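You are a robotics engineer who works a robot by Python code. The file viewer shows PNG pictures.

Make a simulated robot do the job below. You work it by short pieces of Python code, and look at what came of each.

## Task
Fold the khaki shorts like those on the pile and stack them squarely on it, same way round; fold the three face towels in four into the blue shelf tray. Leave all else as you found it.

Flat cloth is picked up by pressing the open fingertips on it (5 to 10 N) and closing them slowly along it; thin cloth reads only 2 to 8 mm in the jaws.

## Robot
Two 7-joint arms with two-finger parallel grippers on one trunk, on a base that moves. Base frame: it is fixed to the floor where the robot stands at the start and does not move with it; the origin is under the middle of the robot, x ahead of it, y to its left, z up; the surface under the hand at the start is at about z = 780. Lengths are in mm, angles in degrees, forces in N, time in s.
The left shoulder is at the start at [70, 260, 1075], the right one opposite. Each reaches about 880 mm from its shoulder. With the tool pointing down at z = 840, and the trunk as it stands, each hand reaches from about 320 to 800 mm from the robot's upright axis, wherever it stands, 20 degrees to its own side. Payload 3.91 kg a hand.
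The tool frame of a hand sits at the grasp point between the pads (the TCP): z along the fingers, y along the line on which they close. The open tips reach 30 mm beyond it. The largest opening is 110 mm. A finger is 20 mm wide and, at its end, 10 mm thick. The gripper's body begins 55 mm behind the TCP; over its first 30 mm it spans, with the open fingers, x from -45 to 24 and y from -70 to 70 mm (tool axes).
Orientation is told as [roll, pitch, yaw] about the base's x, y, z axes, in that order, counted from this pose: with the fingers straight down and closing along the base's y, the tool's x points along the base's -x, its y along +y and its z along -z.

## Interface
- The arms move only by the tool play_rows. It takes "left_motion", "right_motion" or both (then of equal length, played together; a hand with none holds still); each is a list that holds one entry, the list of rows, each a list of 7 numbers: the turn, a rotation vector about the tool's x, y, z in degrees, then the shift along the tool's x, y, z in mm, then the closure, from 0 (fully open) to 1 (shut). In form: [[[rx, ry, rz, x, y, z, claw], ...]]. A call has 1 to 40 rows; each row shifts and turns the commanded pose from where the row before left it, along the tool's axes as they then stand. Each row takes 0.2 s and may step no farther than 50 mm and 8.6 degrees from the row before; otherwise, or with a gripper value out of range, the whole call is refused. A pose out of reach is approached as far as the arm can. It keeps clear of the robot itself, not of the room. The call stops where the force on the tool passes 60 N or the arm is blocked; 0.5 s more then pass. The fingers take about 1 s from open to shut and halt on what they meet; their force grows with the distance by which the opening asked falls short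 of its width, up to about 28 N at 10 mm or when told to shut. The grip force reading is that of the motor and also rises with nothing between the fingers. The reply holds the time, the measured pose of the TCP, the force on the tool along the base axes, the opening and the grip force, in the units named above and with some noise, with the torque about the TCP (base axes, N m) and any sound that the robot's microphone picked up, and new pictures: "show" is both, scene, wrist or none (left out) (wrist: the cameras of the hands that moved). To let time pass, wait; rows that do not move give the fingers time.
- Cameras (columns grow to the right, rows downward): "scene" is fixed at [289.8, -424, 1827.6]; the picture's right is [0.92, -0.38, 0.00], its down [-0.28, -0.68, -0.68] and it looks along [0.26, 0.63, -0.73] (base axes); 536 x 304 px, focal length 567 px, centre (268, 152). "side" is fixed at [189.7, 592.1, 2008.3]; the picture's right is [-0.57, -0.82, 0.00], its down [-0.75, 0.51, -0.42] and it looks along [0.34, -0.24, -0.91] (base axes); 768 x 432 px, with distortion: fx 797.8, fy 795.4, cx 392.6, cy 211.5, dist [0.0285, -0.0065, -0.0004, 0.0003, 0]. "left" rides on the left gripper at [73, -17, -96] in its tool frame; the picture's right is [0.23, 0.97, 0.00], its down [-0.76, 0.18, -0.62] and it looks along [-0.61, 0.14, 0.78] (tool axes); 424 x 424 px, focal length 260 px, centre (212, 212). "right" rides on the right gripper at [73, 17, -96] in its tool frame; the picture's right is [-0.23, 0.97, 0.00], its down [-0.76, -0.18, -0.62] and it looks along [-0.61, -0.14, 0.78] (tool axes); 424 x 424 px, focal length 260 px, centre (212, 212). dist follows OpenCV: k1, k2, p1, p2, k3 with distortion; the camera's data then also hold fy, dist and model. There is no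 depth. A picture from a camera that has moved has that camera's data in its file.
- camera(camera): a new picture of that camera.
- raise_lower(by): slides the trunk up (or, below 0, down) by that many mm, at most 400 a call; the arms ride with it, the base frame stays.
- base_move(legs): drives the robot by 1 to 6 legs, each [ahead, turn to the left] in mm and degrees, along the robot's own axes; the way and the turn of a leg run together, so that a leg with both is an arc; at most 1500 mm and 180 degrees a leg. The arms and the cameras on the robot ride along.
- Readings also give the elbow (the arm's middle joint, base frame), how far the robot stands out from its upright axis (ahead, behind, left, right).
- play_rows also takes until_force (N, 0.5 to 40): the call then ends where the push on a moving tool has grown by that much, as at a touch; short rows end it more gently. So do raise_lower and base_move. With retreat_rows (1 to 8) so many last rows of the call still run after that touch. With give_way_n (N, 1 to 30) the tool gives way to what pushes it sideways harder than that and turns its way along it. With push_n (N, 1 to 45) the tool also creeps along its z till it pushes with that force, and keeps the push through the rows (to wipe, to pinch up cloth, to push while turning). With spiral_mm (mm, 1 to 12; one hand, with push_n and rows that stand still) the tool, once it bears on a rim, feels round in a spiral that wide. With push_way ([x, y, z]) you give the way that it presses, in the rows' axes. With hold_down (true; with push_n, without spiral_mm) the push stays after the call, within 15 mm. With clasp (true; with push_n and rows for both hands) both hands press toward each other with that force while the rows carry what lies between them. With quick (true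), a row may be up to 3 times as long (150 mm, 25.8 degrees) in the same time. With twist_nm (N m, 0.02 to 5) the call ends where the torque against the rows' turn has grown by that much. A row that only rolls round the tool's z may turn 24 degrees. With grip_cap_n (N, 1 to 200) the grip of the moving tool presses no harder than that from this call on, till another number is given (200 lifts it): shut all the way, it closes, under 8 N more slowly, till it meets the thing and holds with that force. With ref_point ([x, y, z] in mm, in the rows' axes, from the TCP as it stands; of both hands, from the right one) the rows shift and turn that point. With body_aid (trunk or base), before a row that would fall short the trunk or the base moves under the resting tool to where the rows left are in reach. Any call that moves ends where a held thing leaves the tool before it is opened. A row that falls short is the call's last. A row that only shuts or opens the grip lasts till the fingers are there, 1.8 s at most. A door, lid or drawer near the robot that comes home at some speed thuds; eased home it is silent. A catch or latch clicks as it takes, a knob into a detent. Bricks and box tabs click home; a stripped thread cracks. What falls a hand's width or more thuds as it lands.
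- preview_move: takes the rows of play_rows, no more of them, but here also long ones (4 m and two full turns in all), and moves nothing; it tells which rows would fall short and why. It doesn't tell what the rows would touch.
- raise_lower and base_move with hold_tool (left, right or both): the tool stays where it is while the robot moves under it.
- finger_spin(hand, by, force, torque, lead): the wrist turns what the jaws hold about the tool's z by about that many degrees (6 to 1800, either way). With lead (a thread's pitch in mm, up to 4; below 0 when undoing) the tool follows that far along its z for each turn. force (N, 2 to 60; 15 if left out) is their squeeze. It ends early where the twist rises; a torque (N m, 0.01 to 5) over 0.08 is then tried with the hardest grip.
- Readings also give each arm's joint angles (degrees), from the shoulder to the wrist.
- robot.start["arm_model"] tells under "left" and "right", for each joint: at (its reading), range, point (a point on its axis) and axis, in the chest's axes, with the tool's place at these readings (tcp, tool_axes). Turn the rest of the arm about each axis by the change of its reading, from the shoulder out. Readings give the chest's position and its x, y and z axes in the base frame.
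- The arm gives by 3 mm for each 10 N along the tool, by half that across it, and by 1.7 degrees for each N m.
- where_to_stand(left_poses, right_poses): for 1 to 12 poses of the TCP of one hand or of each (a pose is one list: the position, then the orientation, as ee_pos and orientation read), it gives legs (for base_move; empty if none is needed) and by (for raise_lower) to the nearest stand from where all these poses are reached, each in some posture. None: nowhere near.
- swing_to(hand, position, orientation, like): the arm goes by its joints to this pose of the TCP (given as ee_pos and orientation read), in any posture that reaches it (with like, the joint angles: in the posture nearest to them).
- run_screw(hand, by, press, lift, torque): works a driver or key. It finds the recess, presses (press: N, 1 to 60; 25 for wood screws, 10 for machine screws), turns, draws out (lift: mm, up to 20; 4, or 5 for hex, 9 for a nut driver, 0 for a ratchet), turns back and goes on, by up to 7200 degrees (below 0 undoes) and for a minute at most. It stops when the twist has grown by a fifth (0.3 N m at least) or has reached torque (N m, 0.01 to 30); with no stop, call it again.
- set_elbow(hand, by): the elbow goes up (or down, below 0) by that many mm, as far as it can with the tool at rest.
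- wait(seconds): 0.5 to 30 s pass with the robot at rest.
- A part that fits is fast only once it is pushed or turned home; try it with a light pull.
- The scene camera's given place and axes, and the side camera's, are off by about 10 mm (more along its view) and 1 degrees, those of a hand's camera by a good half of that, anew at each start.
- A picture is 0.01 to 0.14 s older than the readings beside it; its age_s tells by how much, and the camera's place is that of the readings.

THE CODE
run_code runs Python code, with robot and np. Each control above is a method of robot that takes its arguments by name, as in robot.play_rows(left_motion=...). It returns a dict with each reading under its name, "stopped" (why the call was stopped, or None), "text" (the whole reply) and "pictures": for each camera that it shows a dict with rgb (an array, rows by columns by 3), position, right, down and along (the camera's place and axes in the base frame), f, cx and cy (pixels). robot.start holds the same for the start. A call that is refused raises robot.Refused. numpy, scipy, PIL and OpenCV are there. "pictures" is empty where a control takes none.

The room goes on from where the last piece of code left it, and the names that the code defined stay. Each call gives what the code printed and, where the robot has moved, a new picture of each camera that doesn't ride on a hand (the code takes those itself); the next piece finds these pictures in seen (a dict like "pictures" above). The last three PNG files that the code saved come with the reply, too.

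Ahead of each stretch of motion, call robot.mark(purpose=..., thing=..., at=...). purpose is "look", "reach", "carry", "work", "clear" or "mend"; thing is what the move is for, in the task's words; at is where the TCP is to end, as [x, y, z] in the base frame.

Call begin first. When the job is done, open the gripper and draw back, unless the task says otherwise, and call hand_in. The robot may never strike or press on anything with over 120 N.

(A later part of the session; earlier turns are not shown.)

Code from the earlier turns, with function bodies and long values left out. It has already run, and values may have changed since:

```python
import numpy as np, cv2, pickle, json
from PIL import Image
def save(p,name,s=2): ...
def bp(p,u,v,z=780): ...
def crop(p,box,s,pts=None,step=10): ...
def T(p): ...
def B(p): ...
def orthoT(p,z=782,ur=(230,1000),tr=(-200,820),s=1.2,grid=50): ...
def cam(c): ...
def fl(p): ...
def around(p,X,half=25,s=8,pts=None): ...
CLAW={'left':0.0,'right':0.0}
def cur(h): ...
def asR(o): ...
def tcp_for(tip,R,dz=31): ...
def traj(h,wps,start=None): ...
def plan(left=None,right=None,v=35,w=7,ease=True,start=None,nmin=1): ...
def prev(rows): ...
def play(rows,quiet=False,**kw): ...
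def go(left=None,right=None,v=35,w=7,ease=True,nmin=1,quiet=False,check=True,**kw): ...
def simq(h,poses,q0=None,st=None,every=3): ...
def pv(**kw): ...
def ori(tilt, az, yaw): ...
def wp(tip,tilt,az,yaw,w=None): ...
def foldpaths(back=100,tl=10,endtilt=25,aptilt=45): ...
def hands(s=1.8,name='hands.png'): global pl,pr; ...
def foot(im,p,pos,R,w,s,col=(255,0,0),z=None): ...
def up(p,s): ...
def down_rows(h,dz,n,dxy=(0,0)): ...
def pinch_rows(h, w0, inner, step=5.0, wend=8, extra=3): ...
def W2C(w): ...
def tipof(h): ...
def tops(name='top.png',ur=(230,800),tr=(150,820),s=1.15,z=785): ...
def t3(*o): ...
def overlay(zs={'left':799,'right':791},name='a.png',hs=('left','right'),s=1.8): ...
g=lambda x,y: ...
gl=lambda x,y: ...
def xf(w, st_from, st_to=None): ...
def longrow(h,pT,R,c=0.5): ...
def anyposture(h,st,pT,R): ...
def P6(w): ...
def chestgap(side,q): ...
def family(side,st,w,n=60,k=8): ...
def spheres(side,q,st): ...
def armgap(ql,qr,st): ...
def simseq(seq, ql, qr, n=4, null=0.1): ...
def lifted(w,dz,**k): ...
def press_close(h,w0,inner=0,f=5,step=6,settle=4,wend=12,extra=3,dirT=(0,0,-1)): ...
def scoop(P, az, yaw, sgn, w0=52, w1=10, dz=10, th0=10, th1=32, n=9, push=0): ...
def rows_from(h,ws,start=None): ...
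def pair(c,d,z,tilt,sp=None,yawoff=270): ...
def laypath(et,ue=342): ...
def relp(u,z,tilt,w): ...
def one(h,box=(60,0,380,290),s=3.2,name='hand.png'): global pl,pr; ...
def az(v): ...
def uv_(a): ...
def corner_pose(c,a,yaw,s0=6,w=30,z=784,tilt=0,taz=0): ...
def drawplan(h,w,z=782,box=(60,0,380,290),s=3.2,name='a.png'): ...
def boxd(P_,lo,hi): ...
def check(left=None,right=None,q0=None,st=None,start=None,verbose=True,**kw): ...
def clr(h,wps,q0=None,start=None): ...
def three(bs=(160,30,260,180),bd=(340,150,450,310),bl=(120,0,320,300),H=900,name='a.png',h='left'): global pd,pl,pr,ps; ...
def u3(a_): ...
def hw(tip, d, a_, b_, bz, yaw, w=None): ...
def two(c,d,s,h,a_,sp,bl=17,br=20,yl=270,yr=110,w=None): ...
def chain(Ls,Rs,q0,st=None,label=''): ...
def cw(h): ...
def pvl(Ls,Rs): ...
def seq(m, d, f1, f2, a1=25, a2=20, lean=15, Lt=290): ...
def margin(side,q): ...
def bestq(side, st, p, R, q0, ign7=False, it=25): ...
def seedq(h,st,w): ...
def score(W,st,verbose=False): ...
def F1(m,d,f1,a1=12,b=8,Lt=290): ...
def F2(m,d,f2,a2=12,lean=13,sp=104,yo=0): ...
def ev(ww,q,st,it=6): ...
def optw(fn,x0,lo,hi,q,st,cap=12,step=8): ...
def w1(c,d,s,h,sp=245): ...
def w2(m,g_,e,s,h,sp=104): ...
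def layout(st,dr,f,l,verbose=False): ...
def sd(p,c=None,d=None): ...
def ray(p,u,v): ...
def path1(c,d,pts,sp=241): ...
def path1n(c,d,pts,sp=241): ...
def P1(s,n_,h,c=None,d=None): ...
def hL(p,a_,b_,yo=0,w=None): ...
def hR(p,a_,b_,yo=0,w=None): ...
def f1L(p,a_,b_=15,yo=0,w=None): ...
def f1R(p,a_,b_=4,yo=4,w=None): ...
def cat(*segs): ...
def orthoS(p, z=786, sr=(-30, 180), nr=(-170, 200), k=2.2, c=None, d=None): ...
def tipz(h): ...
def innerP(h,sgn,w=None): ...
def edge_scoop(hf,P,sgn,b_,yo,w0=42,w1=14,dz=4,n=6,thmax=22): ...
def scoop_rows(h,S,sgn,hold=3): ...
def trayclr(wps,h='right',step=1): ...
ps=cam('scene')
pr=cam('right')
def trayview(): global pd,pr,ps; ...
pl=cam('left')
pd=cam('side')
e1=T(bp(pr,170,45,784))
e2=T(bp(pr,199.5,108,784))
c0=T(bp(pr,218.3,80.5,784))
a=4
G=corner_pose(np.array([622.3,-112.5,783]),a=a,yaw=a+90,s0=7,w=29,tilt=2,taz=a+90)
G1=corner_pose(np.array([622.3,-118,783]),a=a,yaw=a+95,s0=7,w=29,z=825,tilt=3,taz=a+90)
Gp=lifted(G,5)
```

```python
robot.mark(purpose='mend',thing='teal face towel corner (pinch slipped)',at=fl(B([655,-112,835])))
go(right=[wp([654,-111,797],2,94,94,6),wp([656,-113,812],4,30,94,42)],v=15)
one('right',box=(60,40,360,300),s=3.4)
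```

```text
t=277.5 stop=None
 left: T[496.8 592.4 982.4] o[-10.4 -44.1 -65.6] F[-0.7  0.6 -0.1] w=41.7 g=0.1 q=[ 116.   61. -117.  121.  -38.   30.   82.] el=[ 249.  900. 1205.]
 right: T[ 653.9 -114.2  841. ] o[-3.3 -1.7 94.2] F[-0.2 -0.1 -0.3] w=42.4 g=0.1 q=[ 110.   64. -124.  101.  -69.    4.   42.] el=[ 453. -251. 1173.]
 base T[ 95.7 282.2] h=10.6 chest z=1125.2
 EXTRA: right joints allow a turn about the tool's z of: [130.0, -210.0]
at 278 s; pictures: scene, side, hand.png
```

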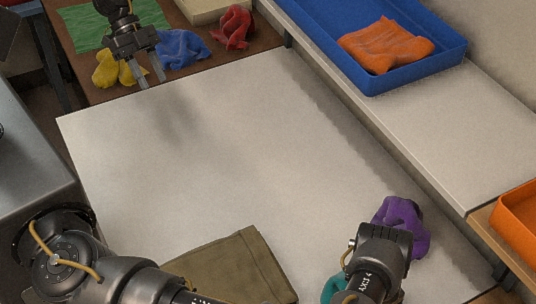

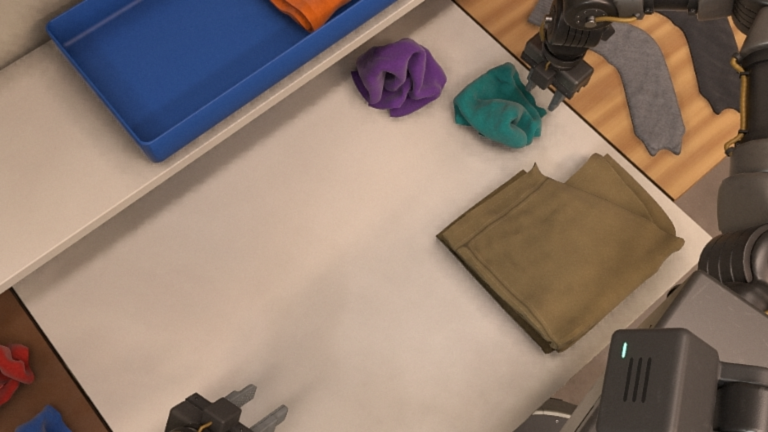

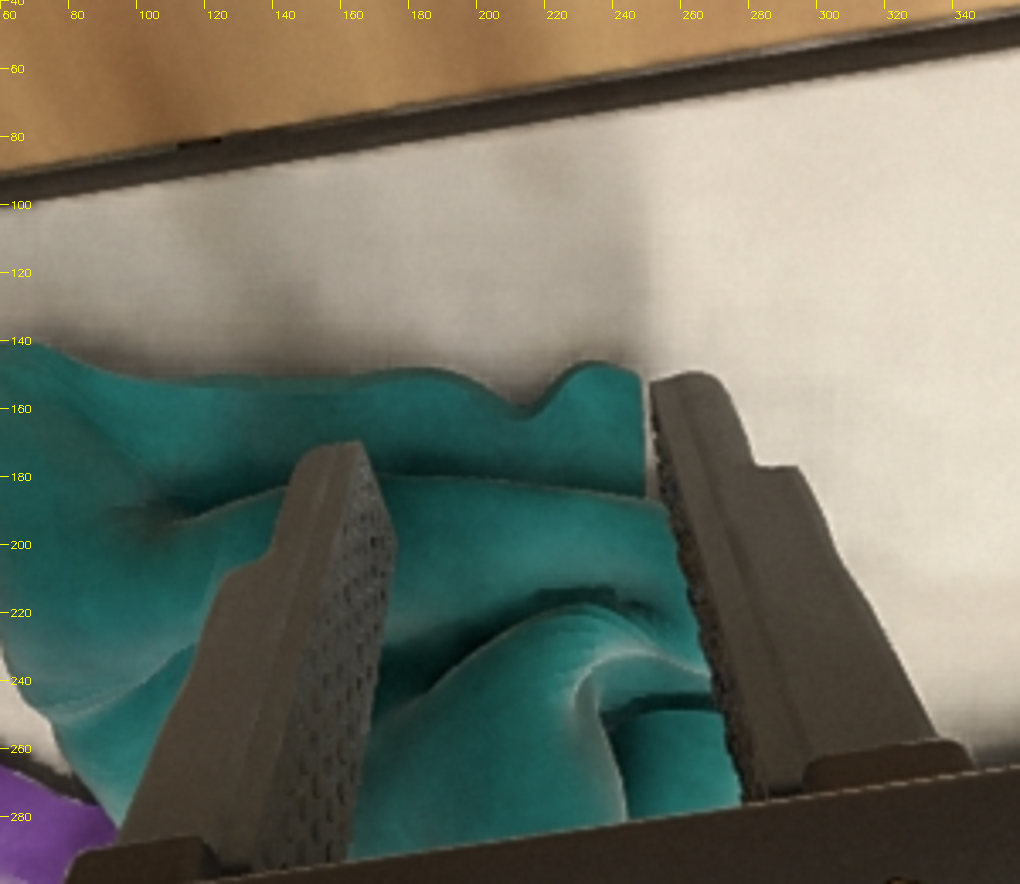

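```python
for uv in((248.5,151),(233,146),(215,163),(185,149),(150,151),(249,185),(200,180),(160,179)): print(uv,T(bp(pr,*uv,784)))
G=wp([652.5,-110.5,784],3,0,92,42)
drawplan('right',G,z=783,box=(60,60,360,260),s=3.4)
```

```text
(248.5, 151) [ 632.9 -111.9  784. ]
(233, 146) [ 642.2 -116.5  784. ]
(215, 163) [ 654.7 -106.1  784. ]
(185, 149) [ 671.9 -118.2  784. ]
(150, 151) [ 694.2 -119.6  784. ]
(249, 185) [633.9 -86.3 784. ]
(200, 180) [666.6 -94.3 784. ]
(160, 179) [693.5 -98.4 784. ]
at 278 s; pictures: a.png
```

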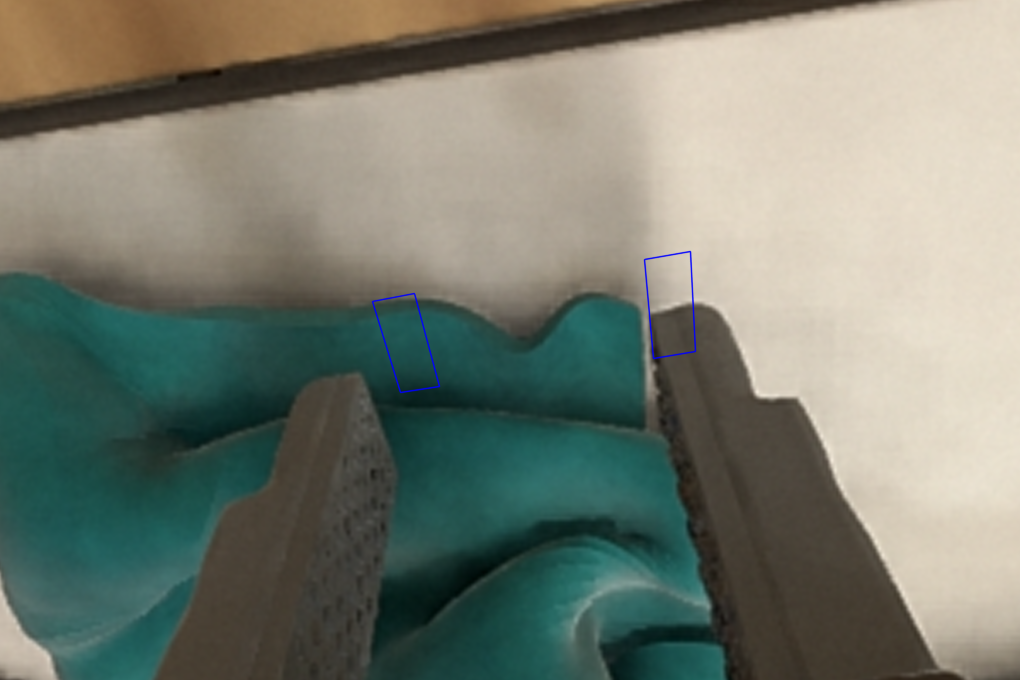

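```python
def hT(p,a_,b_,yo=0,w=None,e=2): return hw(p,e,a_,b_,e+90,e+90+yo,w)
S=edge_scoop(hT,np.array([668,-106.5,789.]),-1,8,0,w0=41,w1=12,dz=3,n=7)
qq=check(right=S)
robot.mark(purpose='reach',thing='teal face towel corner',at=fl(B(S[-1][0])))
go(right=[(S[0][0]+[0,-4,10],S[0][1],41),S[0]],v=15,quiet=True)
one('right',box=(60,40,360,300),s=2.8,name='b.png')
rr=[[0,0,0,0,0,0,CLAW['right']]]*4+rows_from('right',S[1:],start=S[0][:2])+[[0,0,0,0,-2,0,1.0]]+[[0,0,0,0,0,0,1.0]]*3
r=play({'right':rr},push_n=7);print(tipz('right'))
one('right',box=(60,40,360,300),s=2.8)
```

```text
n 6 err 0.0 armgap 597.0 @ 0 shelf L/R [202.  46.] table [172.   0.] 
 qL [ 116.   61. -117.  121.  -38.   30.   82.] qR [ 101.   70. -115.  101.  -63.    1.   39.]
t=281.8 stop=None
 left: T[495.8 592.5 982.6] o[-10.3 -44.1 -65.7] F[-0.6  0.6  0.1] w=41.7 g=0.0 q=[ 116.   61. -117.  121.  -38.   30.   82.] el=[ 248.  900. 1204.]
 right: T[ 660.  -110.   812.5] o[-9.1 -7.9 93.3] F[-1.5 -1.6  7. ] w=4.3 g=27.7 q=[ 104.   69. -122.  101.  -59.    2.   40.] el=[ 433. -268. 1150.]
 base T[ 95.7 282.2] h=10.6 chest z=1125.3
 EXTRA: right joints allow a turn about the tool's z of: [130.0, -210.0]
{1: np.float64(0.2), -1: np.float64(2.1)}
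at 282 s; pictures: scene, side, b.png, hand.png
```

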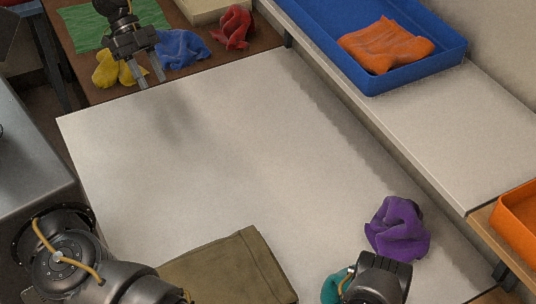

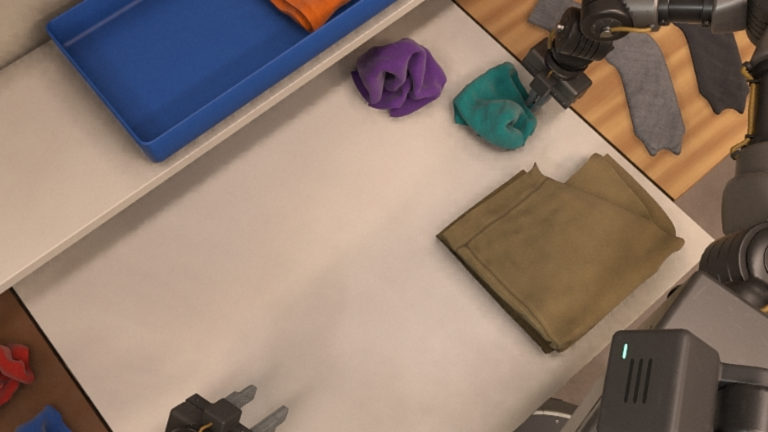

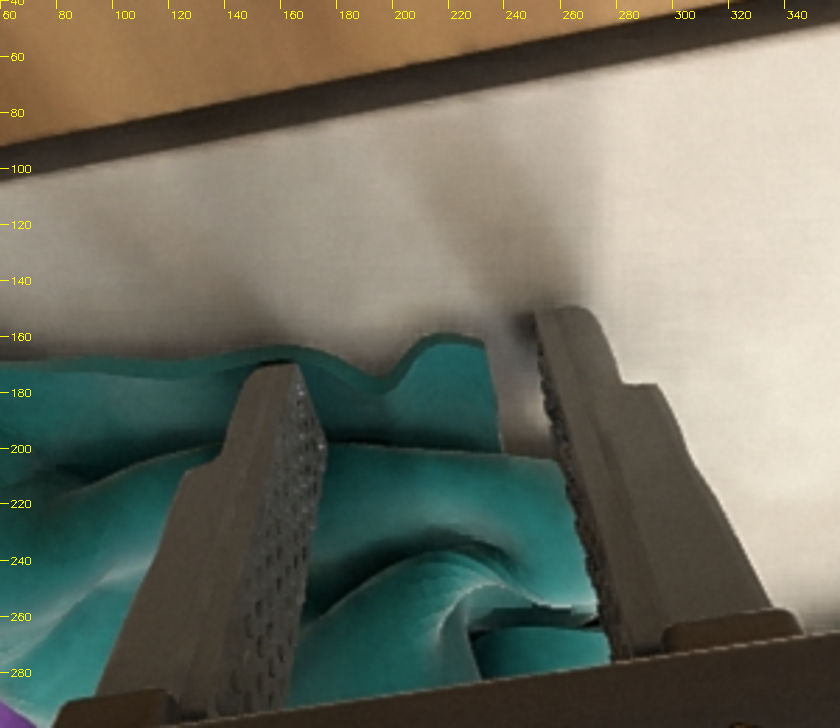

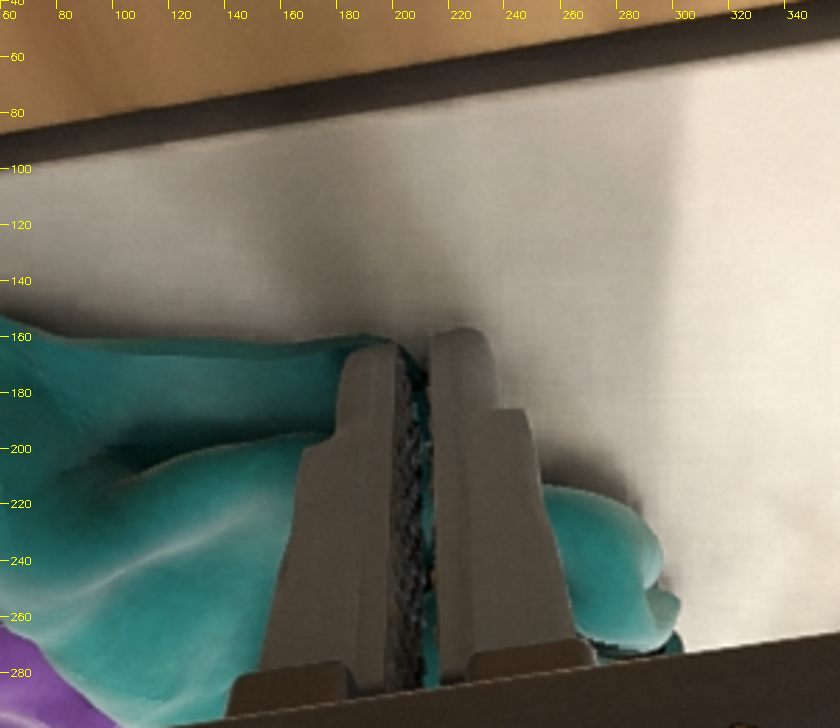

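```python
Rw=[wp([662,-100,850],14,30,93),wp([662,-55,1030],18,30,95),wp([645,90,1175],26,50,100),wp([565,265,1243],40,78,108),wp([540,300,1250],44,85,110)]
Lw=[wp([500,565,962],47,-80,-72,42),wp([502,545,970],56,-83,-77,42),wp([505,515,985],70,-87,-85,42),wp([508,485,998],82,-92,-92,42),wp([510,475,1002],85,-94,-94,42)]
qq=check(left=Lw,right=Rw);print(pv(left=Lw,right=Rw))
robot.mark(purpose='carry',thing='teal face towel, lifted by a corner to hang free',at=fl(B(Rw[-1][0])))
go(left=Lw,right=Rw,v=28)
three(bs=(150,30,270,180),bd=(330,140,470,320),bl=(80,0,340,300),H=700)
```

```text
n 23 err 0.0 armgap 290.0 @ 22 shelf L/R [182.  33.] table [135.  -5.] 
 qL [ 80.  56. -93. 111.  -9.  49.  70.] qR [137.  38. -87. 111. -53.  36.  95.]
every row is in reach
t=287.7 stop=None
 left: T[ 511.8  505.6 1004.8] o[ -1.9 -84.7 -92. ] F[-0.5  1.   0.2] w=41.7 g=0.1 q=[  89.   56. -107.  112.    1.   48.   74.] el=[ 298.  886. 1113.]
 right: T[ 541.1  278.8 1270.3] o[-21.7 -39.4 117.7] F[-0.5 -1.4  0. ] w=4.2 g=28.2 q=[138.  39. -90. 111. -50.  37.  96.] el=[ 459. -130. 1360.]
 base T[ 95.7 282.2] h=10.6 chest z=1125.8
 EXTRA: left joints allow a turn about the tool's z of: [250.0, -100.0] | right joints allow a turn about the tool's z of: [80.0, -280.0]
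at 288 s; pictures: scene, side, a.png
```

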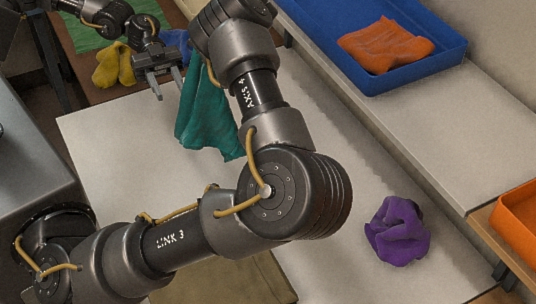

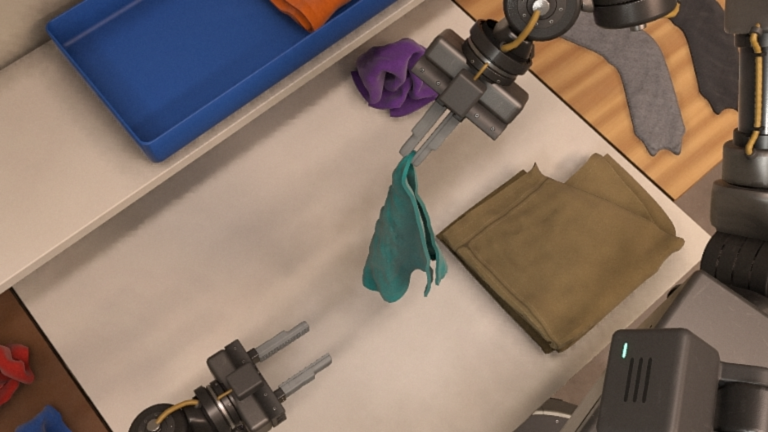

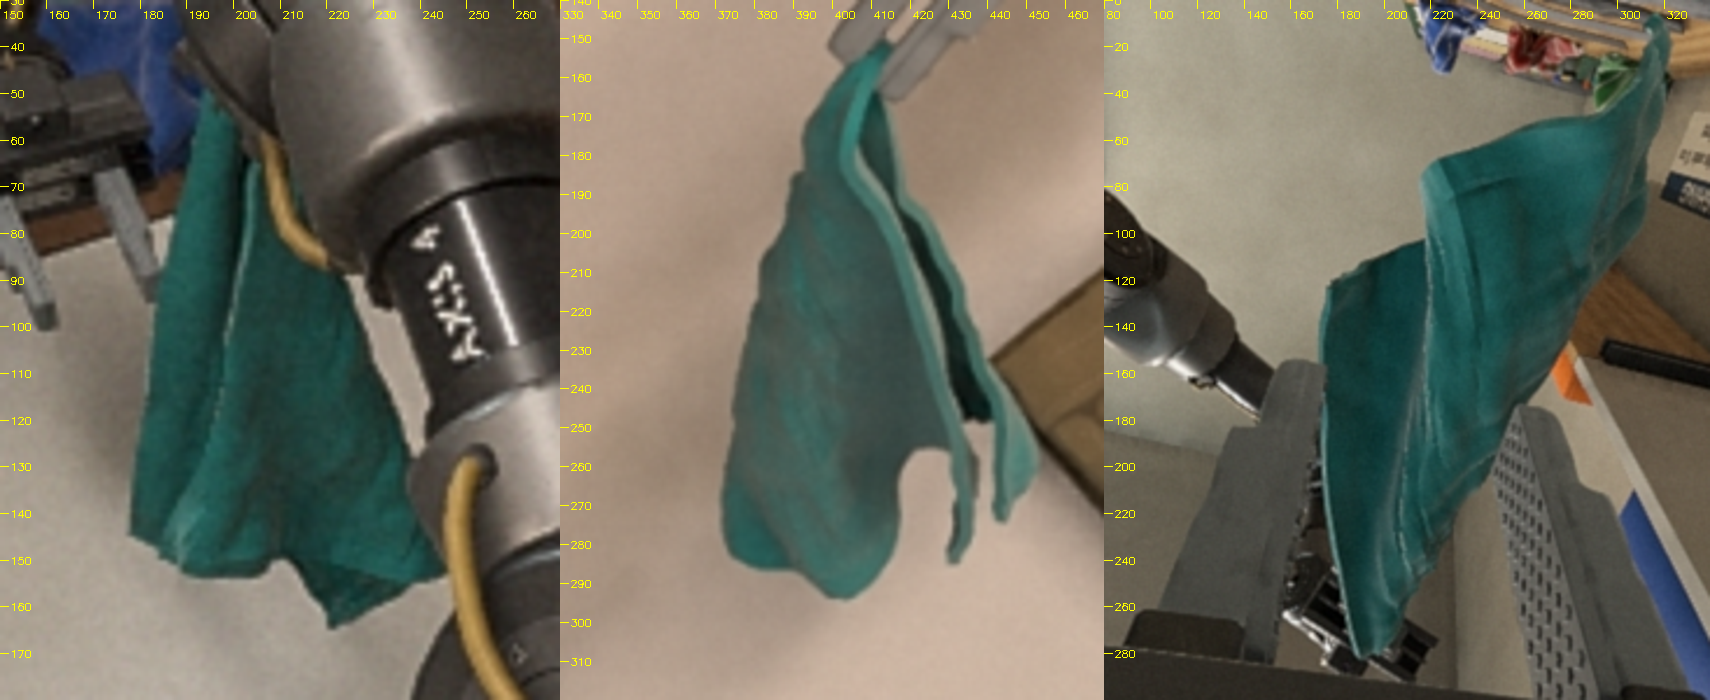

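```python
robot.wait(seconds=2)
three(bs=(150,30,270,180),bd=(330,140,470,320),bl=(80,0,340,300),H=700)
pr=cam('right');save(pr['rgb'],'b.png',2)
```

```text
at 294 s; pictures: scene, side, a.png, b.png
```

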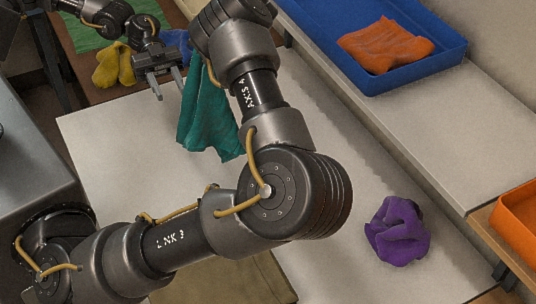

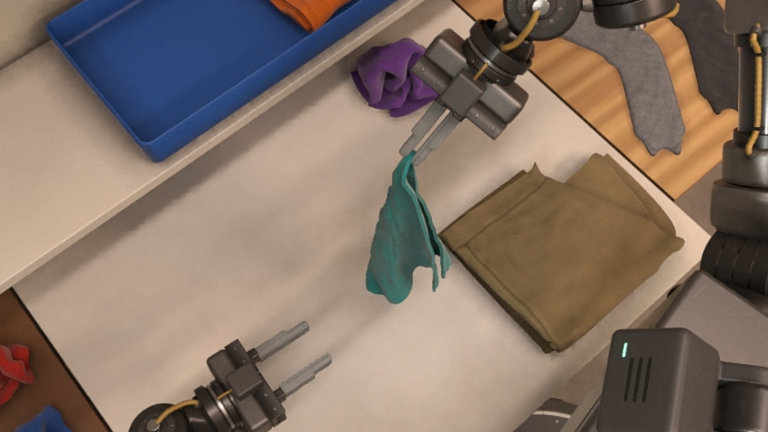

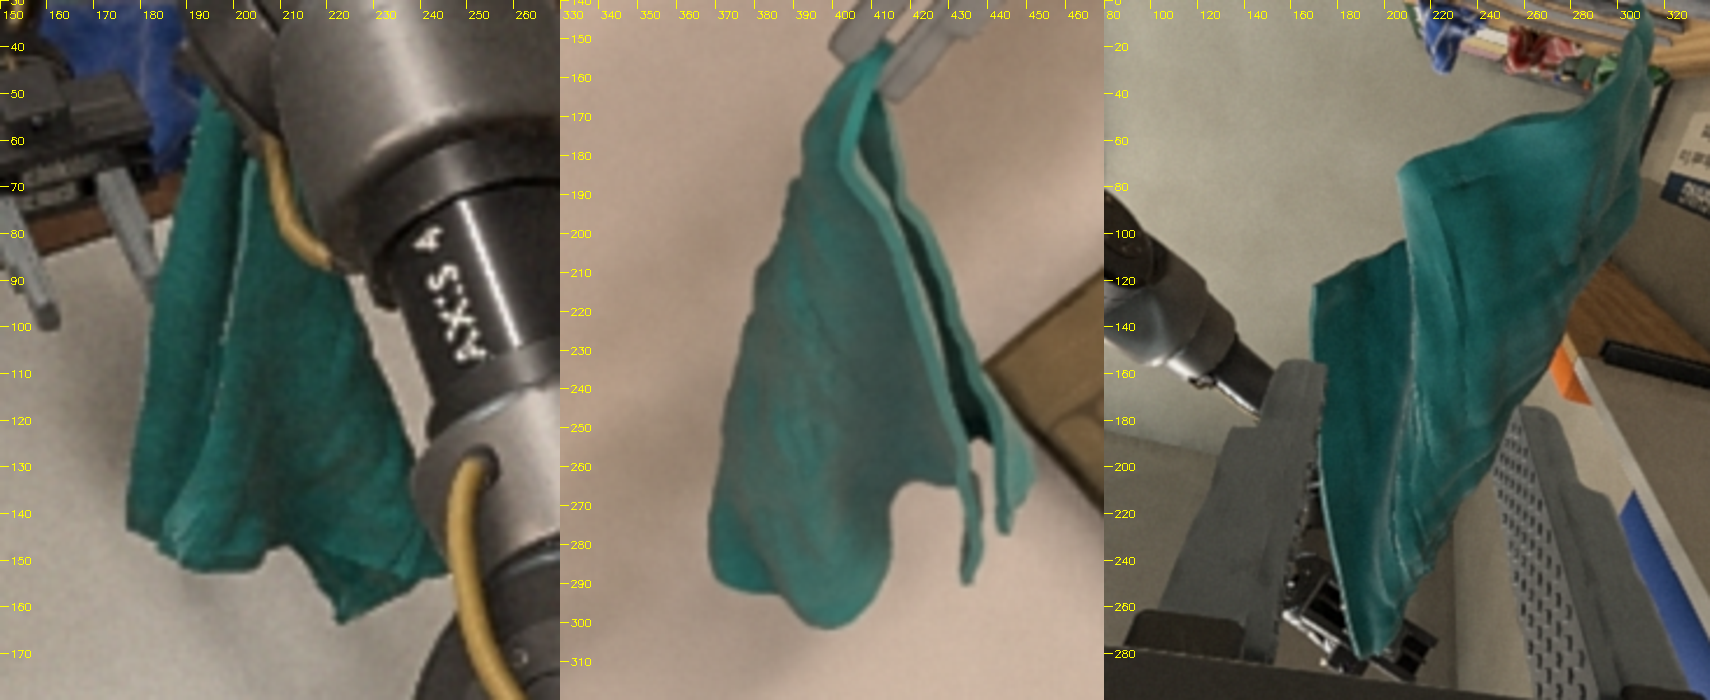

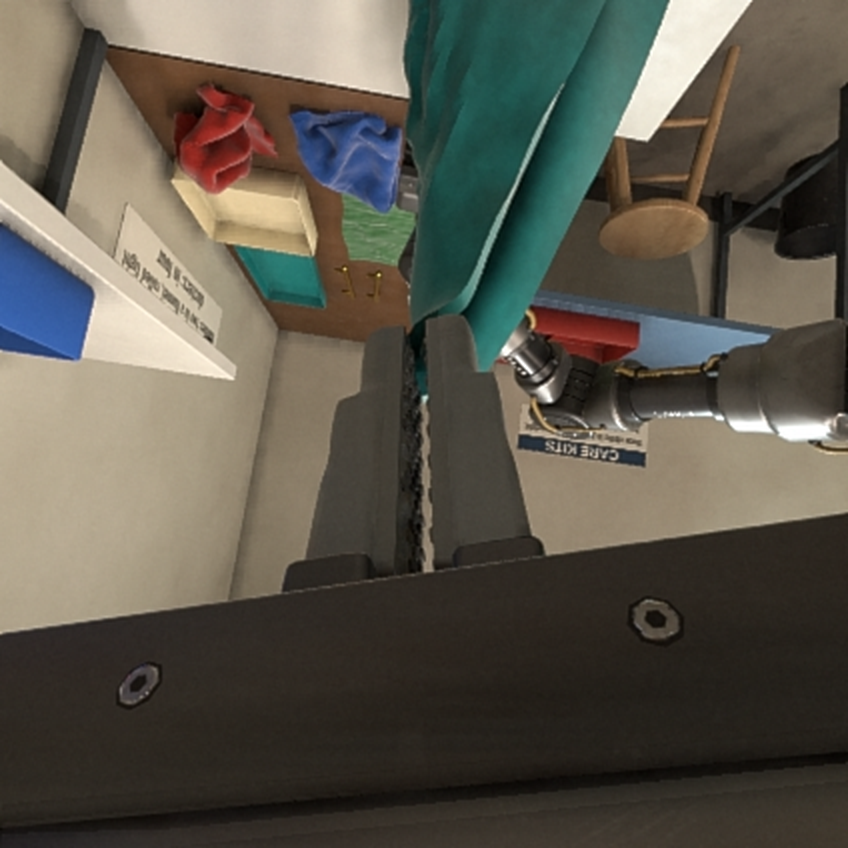

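```python
Bc=t3((pd,435,290),(pl,169,122),(ps,177,143))
Bm=t3((pd,432,265),(pl,209,102))
Dc=t3((pd,444,277),(ps,189,152));Dc=t3((pd,444,277),(ps,184,148))
Pl=t3((pd,400,301),(pl,207,72))
A0=tipof('right');print(A0,np.linalg.norm(Bc-A0),az(Bc-Bm),az(Bc-A0))
```

```text
[ 461.1  317.8 1020.1] [array([ 1.1, -0.3]), array([ 0.5, -2.1]), array([-0.2, -1.4])]
[497.6 292.7 996.7] [array([-0.5, -0.6]), array([-0.9, -0.5])]
[ 473.7  293.6 1004.8] [array([-1.1, -1.5]), array([-1.1,  0.6])]
[ 468.2  297.4 1017.3] [array([0., 0.]), array([ 0., -0.])]
[492.6 352.1 962.8] [array([0.4, 0.5]), array([0.9, 0.5])]
[ 542.7  300.3 1248. ] 242.78037860275822 145.42622639751377 167.92152065834875
at 294 s; pictures: none, as the robot has not moved
```

```python
Rw=[wp([540,300,1250],44,40,65)]
aB=-80;Bp=np.array([494,370,1020.])
Lw=[wp(Bp-uv_(aB)*48+[0,0,3],90,aB,aB,34)]
qq=check(left=Lw,right=Rw);print(pv(left=Lw,right=Rw))
robot.mark(purpose='reach',thing='second corner of the teal face towel',at=fl(B(Bp)))
go(left=Lw,right=Rw,v=15,w=4)
robot.wait(seconds=1.5)
three(bs=(150,30,270,180),bd=(330,140,470,330),bl=(100,0,340,300),H=740)
```

```text
n 10 err 0.0 armgap 233.0 @ 9 shelf L/R [183. 180.] table [135. 358.] 
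 qL [ 79.  58. -99. 129.   5.  19.  73.] qR [150.  27. -88. 121. -69.  18. 145.]
every row is in reach
t=297.7 stop=None
 left: T[ 480.5  448.4 1022.6] o[127.9 -89.7 152. ] F[-0.4  1.2  0.2] w=35.8 g=0.1 q=[  84.   58. -106.  130.    9.   19.   73.] el=[ 287.  891. 1094.]
 right: T[ 523.9  285.9 1272.7] o[-22.3 -38.9  72.9] F[ 0.4 -0.4  0.1] w=4.0 g=28.0 q=[152.  27. -90. 122. -67.  18. 145.] el=[ 403.  -71. 1436.]
 base T[ 95.7 282.2] h=10.6 chest z=1125.6
 EXTRA: left joints allow a turn about the tool's z of: [240.0, -90.0] | right joints allow a turn about the tool's z of: [20.0, -320.0]
at 300 s; pictures: scene, side, a.png
```

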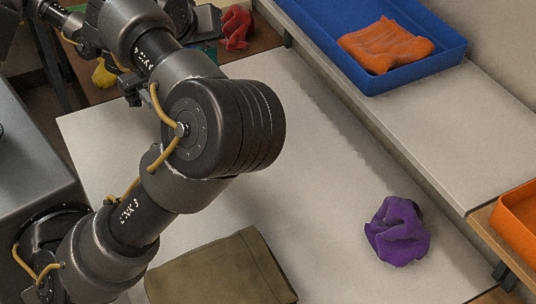

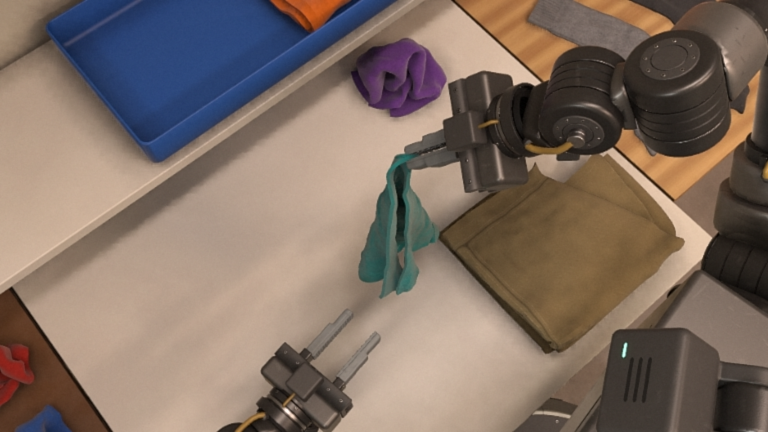

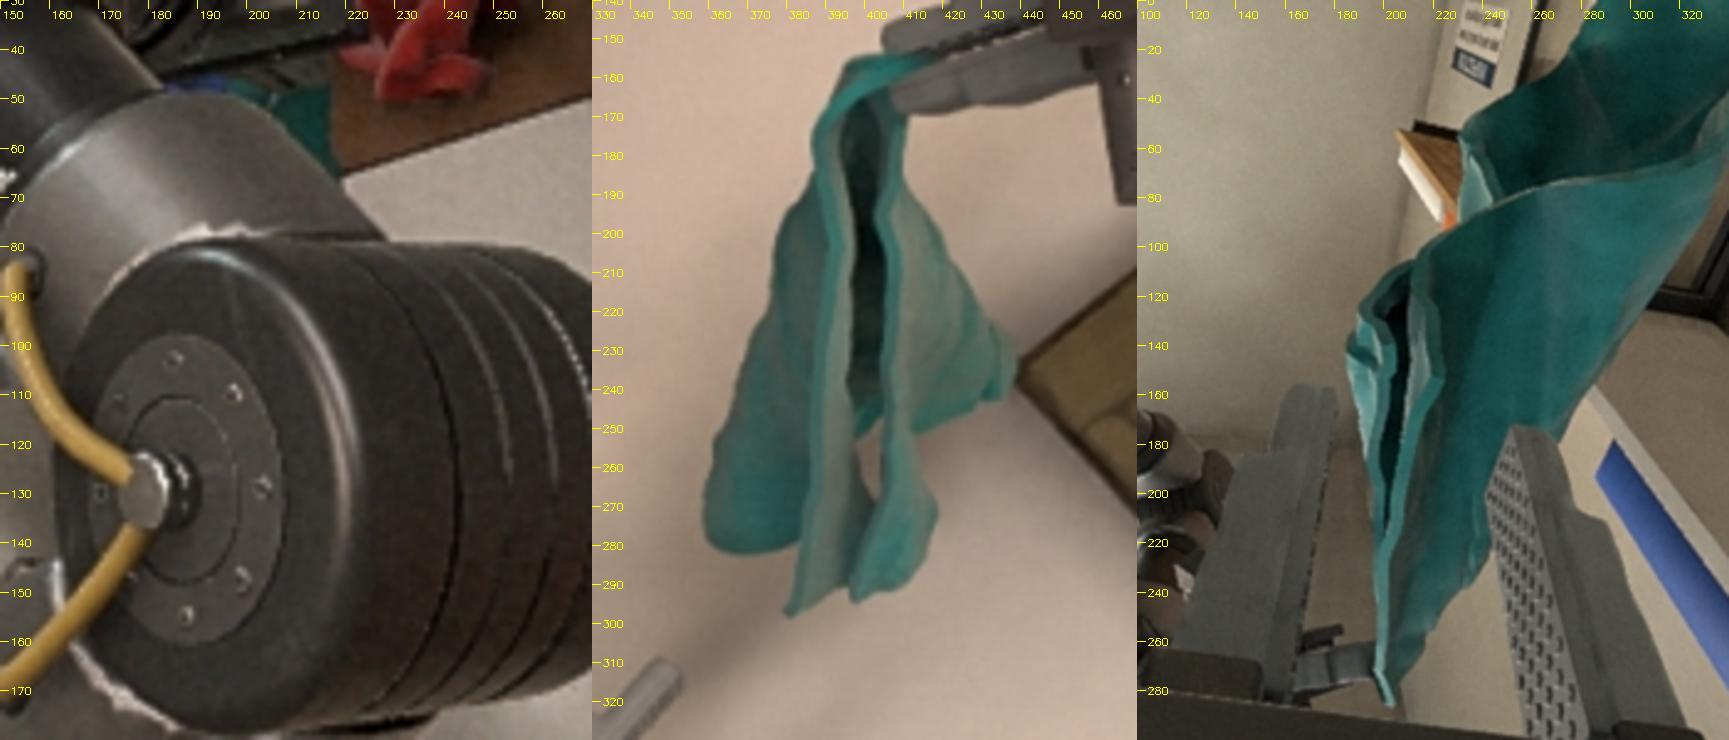

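```python
Bc=t3((pd,380,298),(pl,221.5,153));Dc=t3((pd,397,294),(pl,203,140))
Dm=t3((pd,418,272),(pl,191,123));Bm=t3((pd,402,268),(pl,213,108))
p0,R0=cur('left')
for nm,X_ in(('B',Bc),('Bm',Bm),('D',Dc),('Dm',Dm)): print(nm,(R0.T@(X_-p0)).round(1))
Image.fromarray(crop(pl,(160,70,280,230),6.5)).save('a.png')
```

```text
[ 498.8  382.4 1024.3] [array([-0.2, -0.1]), array([-0.4, -0.2])]
[ 488.8  362.3 1025.8] [array([-0.5, -0.3]), array([-0.9, -0.4])]
[ 489.2  322.1 1031.3] [array([1.9, 1.4]), array([3.3, 1.5])]
[ 507.4  329.3 1014.8] [array([4.5, 3. ]), array([8., 4.])]
B [-1.4  6.7 68.2]
Bm [  8.3   6.  121.9]
D [-2.9 -6.6 86.3]
Dm [ -8.3 -13.1 126. ]
at 300 s; pictures: a.png
```

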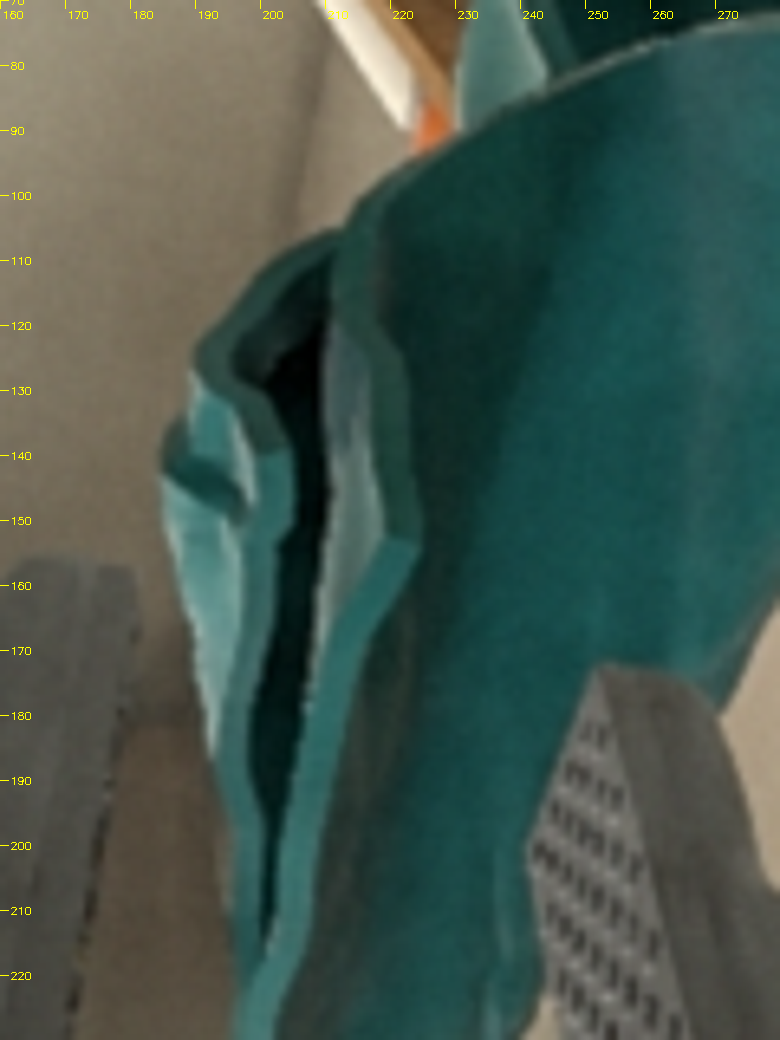

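```python
def tw(h,x,y,z,w,base=None):
    p,R=base or cur(h);return (p+R@np.array([x,y,z],float),R,w)
b0=cur('left')
Lw=[tw('left',-11,9,30,28,b0),tw('left',-11,10,48,27,b0),tw('left',-11,19,53,18,b0),tw('left',-11,19,70,18,b0)]
robot.mark(purpose='reach',thing='second corner of the teal face towel',at=fl(B(Lw[-1][0])))
go(left=Lw,v=11)
three(bs=(150,30,270,180),bd=(330,200,470,350),bl=(120,60,320,260),H=640)
```

```text
t=301.9 stop=None
 left: T[ 511.7  381.9 1033.5] o[143.5 -89.8 136.2] F[-0.5  1.2  0.2] w=17.7 g=0.1 q=[  85.   45. -104.  126.   10.   11.   76.] el=[ 355.  848. 1091.]
 right: T[ 524.3  285.5 1272.9] o[-22.3 -38.9  72.9] F[ 0.4 -0.5  0.1] w=4.0 g=27.9 q=[152.  27. -90. 121. -67.  19. 145.] el=[ 403.  -71. 1435.]
 base T[ 95.7 282.2] h=10.6 chest z=1125.4
 EXTRA: left joints allow a turn about the tool's z of: [250.0, -90.0]
at 302 s; pictures: scene, side, a.png
```

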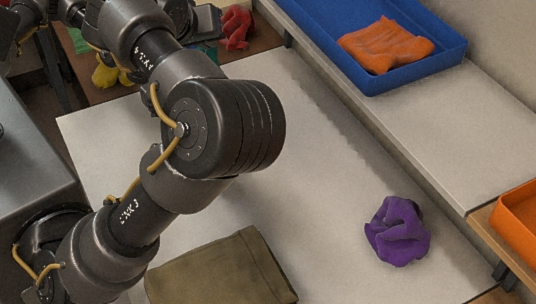

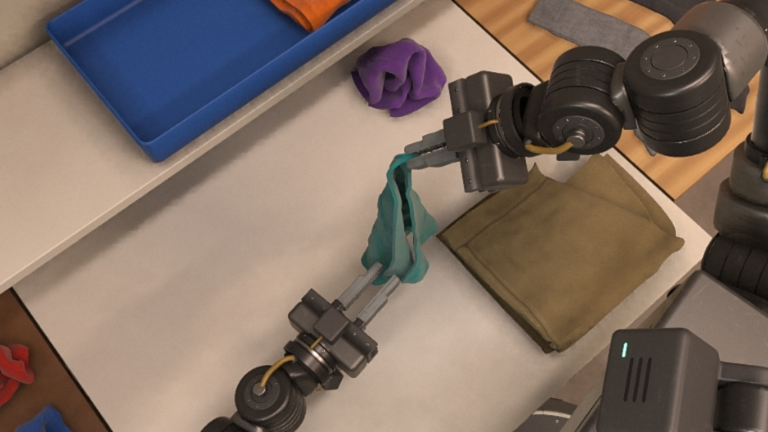

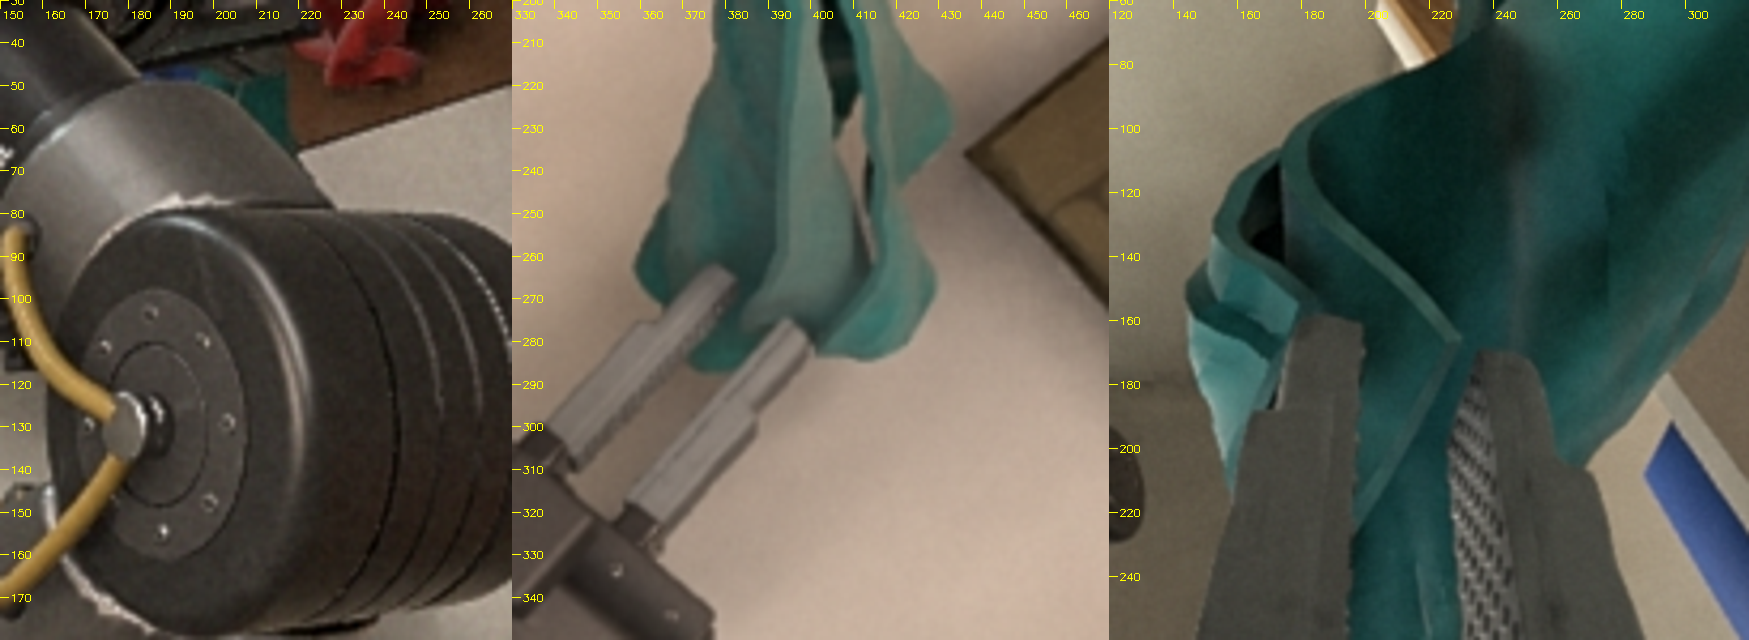

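```python
old=pl['rgb'].copy()
three(bs=(150,30,270,180),bd=(330,200,470,350),bl=(120,60,320,260),H=640)
p0,R0=cur('left')
Bc=t3((pd,384,277),(pl,228,166));print((R0.T@(Bc-p0)).round(1))
Bm=t3((pd,411,255),(pl,178,110));print((R0.T@(Bm-p0)).round(1))
Dc=t3((pd,401,283),(pl,180,153));print((R0.T@(Dc-p0)).round(1))
```

```text
[ 519.4  359.2 1020.1] [array([-0.5, -0.3]), array([-1.4, -0.7])]
[13.4  3.7 23.6]
[ 508.7  309.  1017.3] [array([6.5, 5.4]), array([16.7,  8. ])]
[ 16.3 -15.3  71.3]
[ 497.   347.6 1022.6] [array([0.1, 0. ]), array([0.2, 0.1])]
[ 10.9 -20.2  31.2]
at 303 s; pictures: a.png
```

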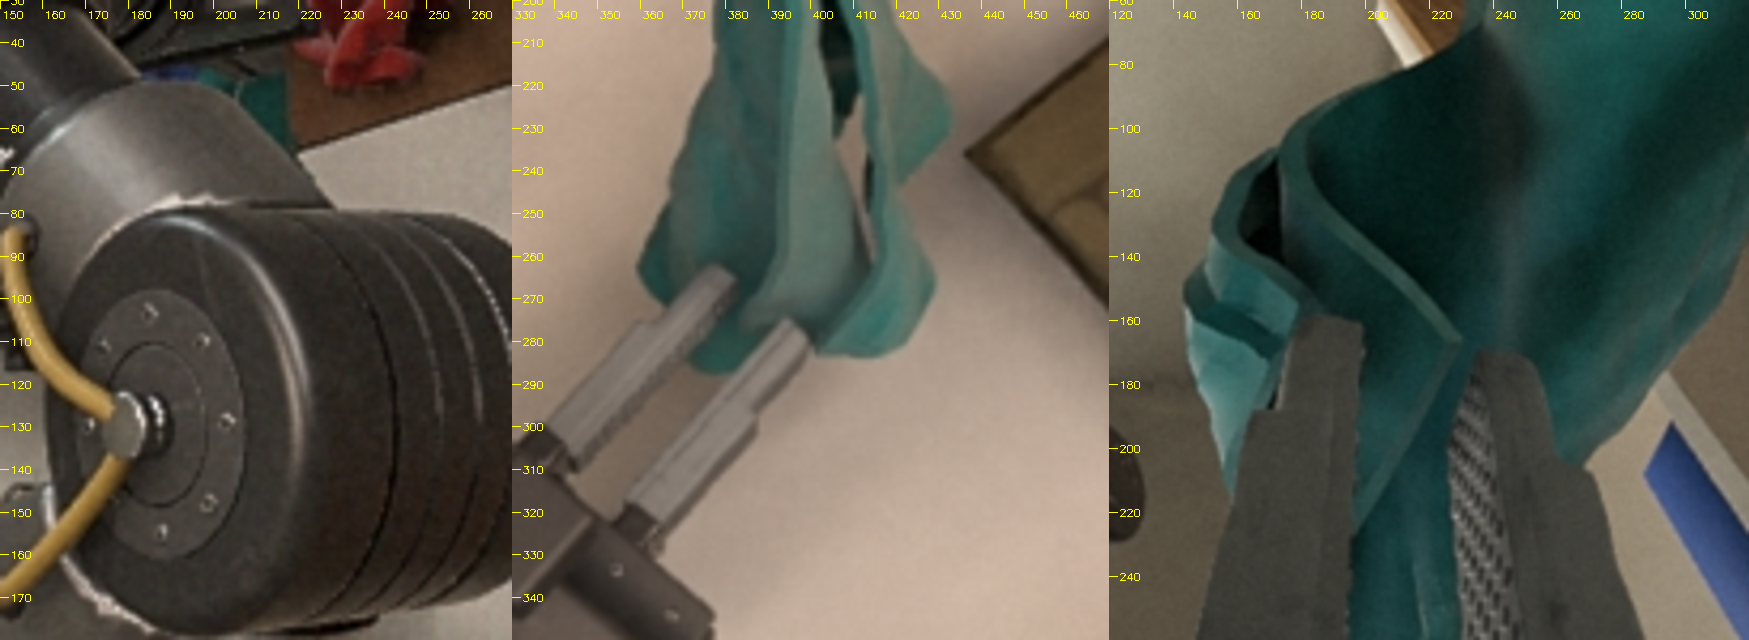

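```python
tp=tipof('left')
robot.mark(purpose='mend',thing='second corner of the teal face towel',at=fl(B(cur('left')[0]+[0,0,-12])))
Lw=[wp(tp+[0.5,2,-13],90,-91,-91,18)]
go(left=Lw,v=6,w=3)
three(bs=(150,30,270,180),bd=(330,200,470,350),bl=(120,60,320,260),H=640)
```

```text
t=304.8 stop=None
 left: T[ 518.   384.6 1021. ] o[146.3 -89.7 122.8] F[-0.5  1.   0.1] w=17.7 g=0.1 q=[  86.   42. -106.  117.   10.   27.   77.] el=[ 370.  835. 1094.]
 right: T[ 524.3  285.6 1272.9] o[-22.3 -38.9  72.9] F[ 0.3 -0.7  0.1] w=4.0 g=28.0 q=[152.  27. -90. 121. -67.  19. 145.] el=[ 403.  -71. 1435.]
 base T[ 95.7 282.2] h=10.6 chest z=1125.2
 EXTRA: left joints allow a turn about the tool's z of: [250.0, -100.0]
at 305 s; pictures: scene, side, a.png
```

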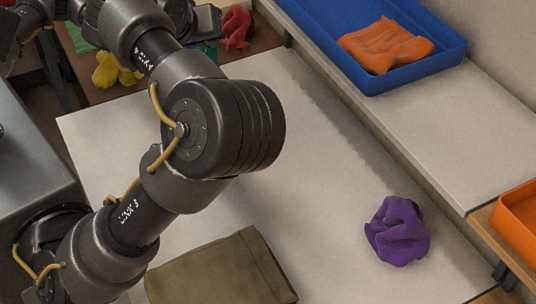

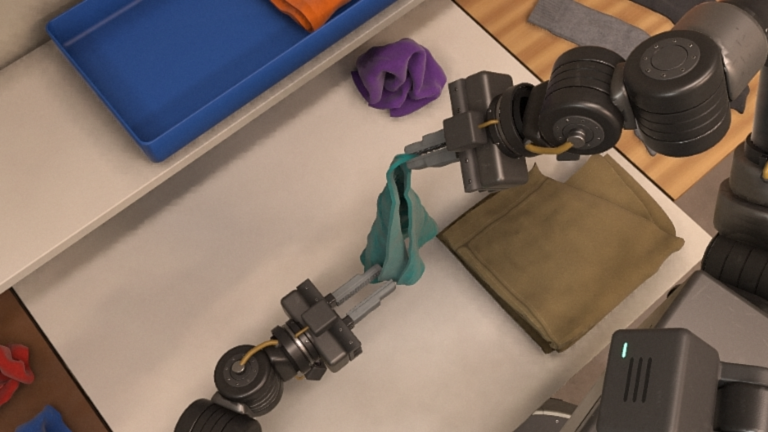

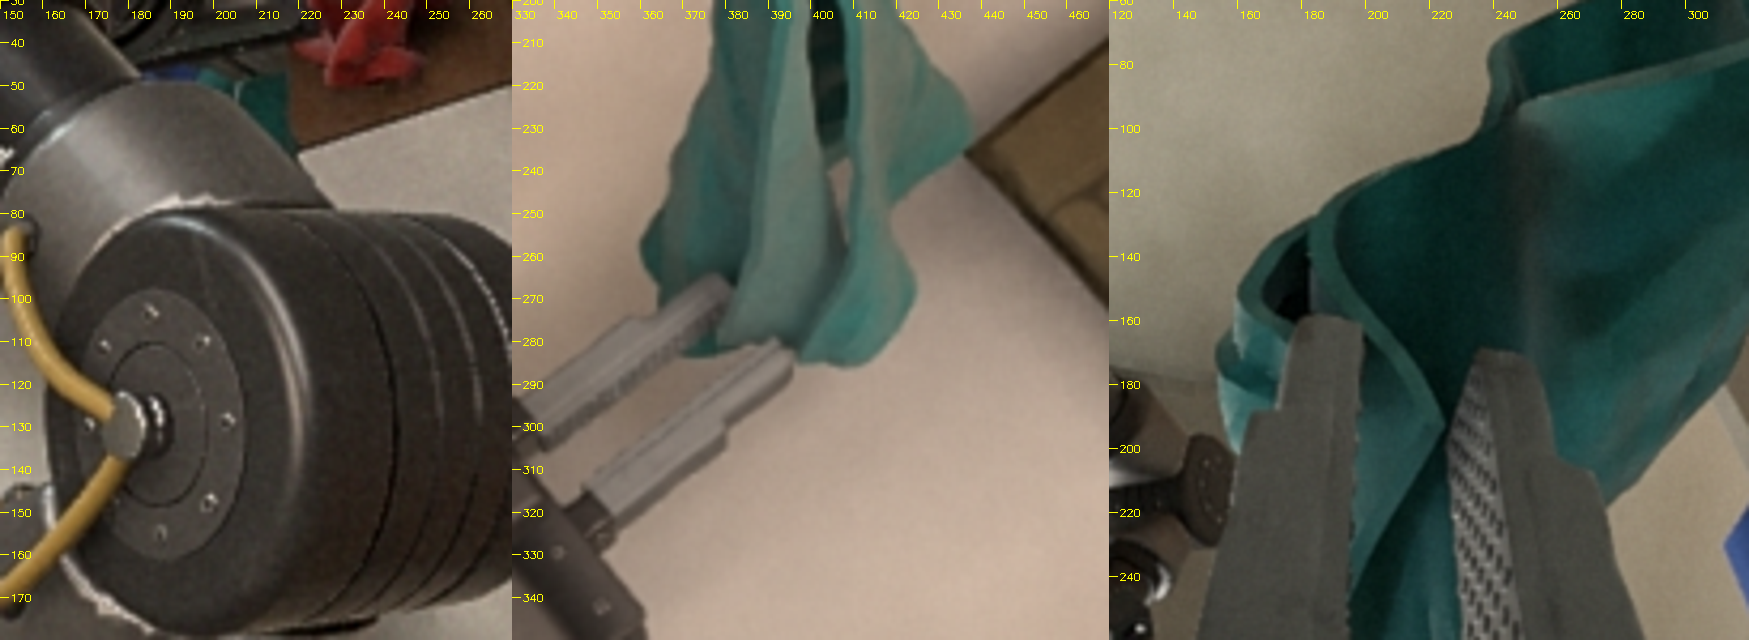

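```python
three(bs=(150,30,270,180),bd=(350,240,440,310),bl=(140,100,280,260),H=700)
p0,R0=cur('left')
Bc=t3((pd,378.5,280),(pl,223,192));print((R0.T@(Bc-p0)).round(1))
for z in(1019,1024): print((R0.T@(T(bp(pd,397,284,z))-p0)).round(1),(R0.T@(T(bp(pd,391,281,z))-p0)).round(1),(R0.T@(T(bp(pd,403,272,z-8))-p0)).round(1))
```

```text
[ 521.4  367.3 1019.3] [array([-0.7, -0.5]), array([-1.9, -1.1])]
[ 1.8  3.6 17.3]
[  2.1 -17.2  33.1] [ 2.1 -8.9 29.6] [10.2 -7.  51.7]
[ -2.9 -18.5  32. ] [ -2.9 -10.3  28.5] [ 5.2 -8.3 50.6]
at 305 s; pictures: none, as the robot has not moved
```

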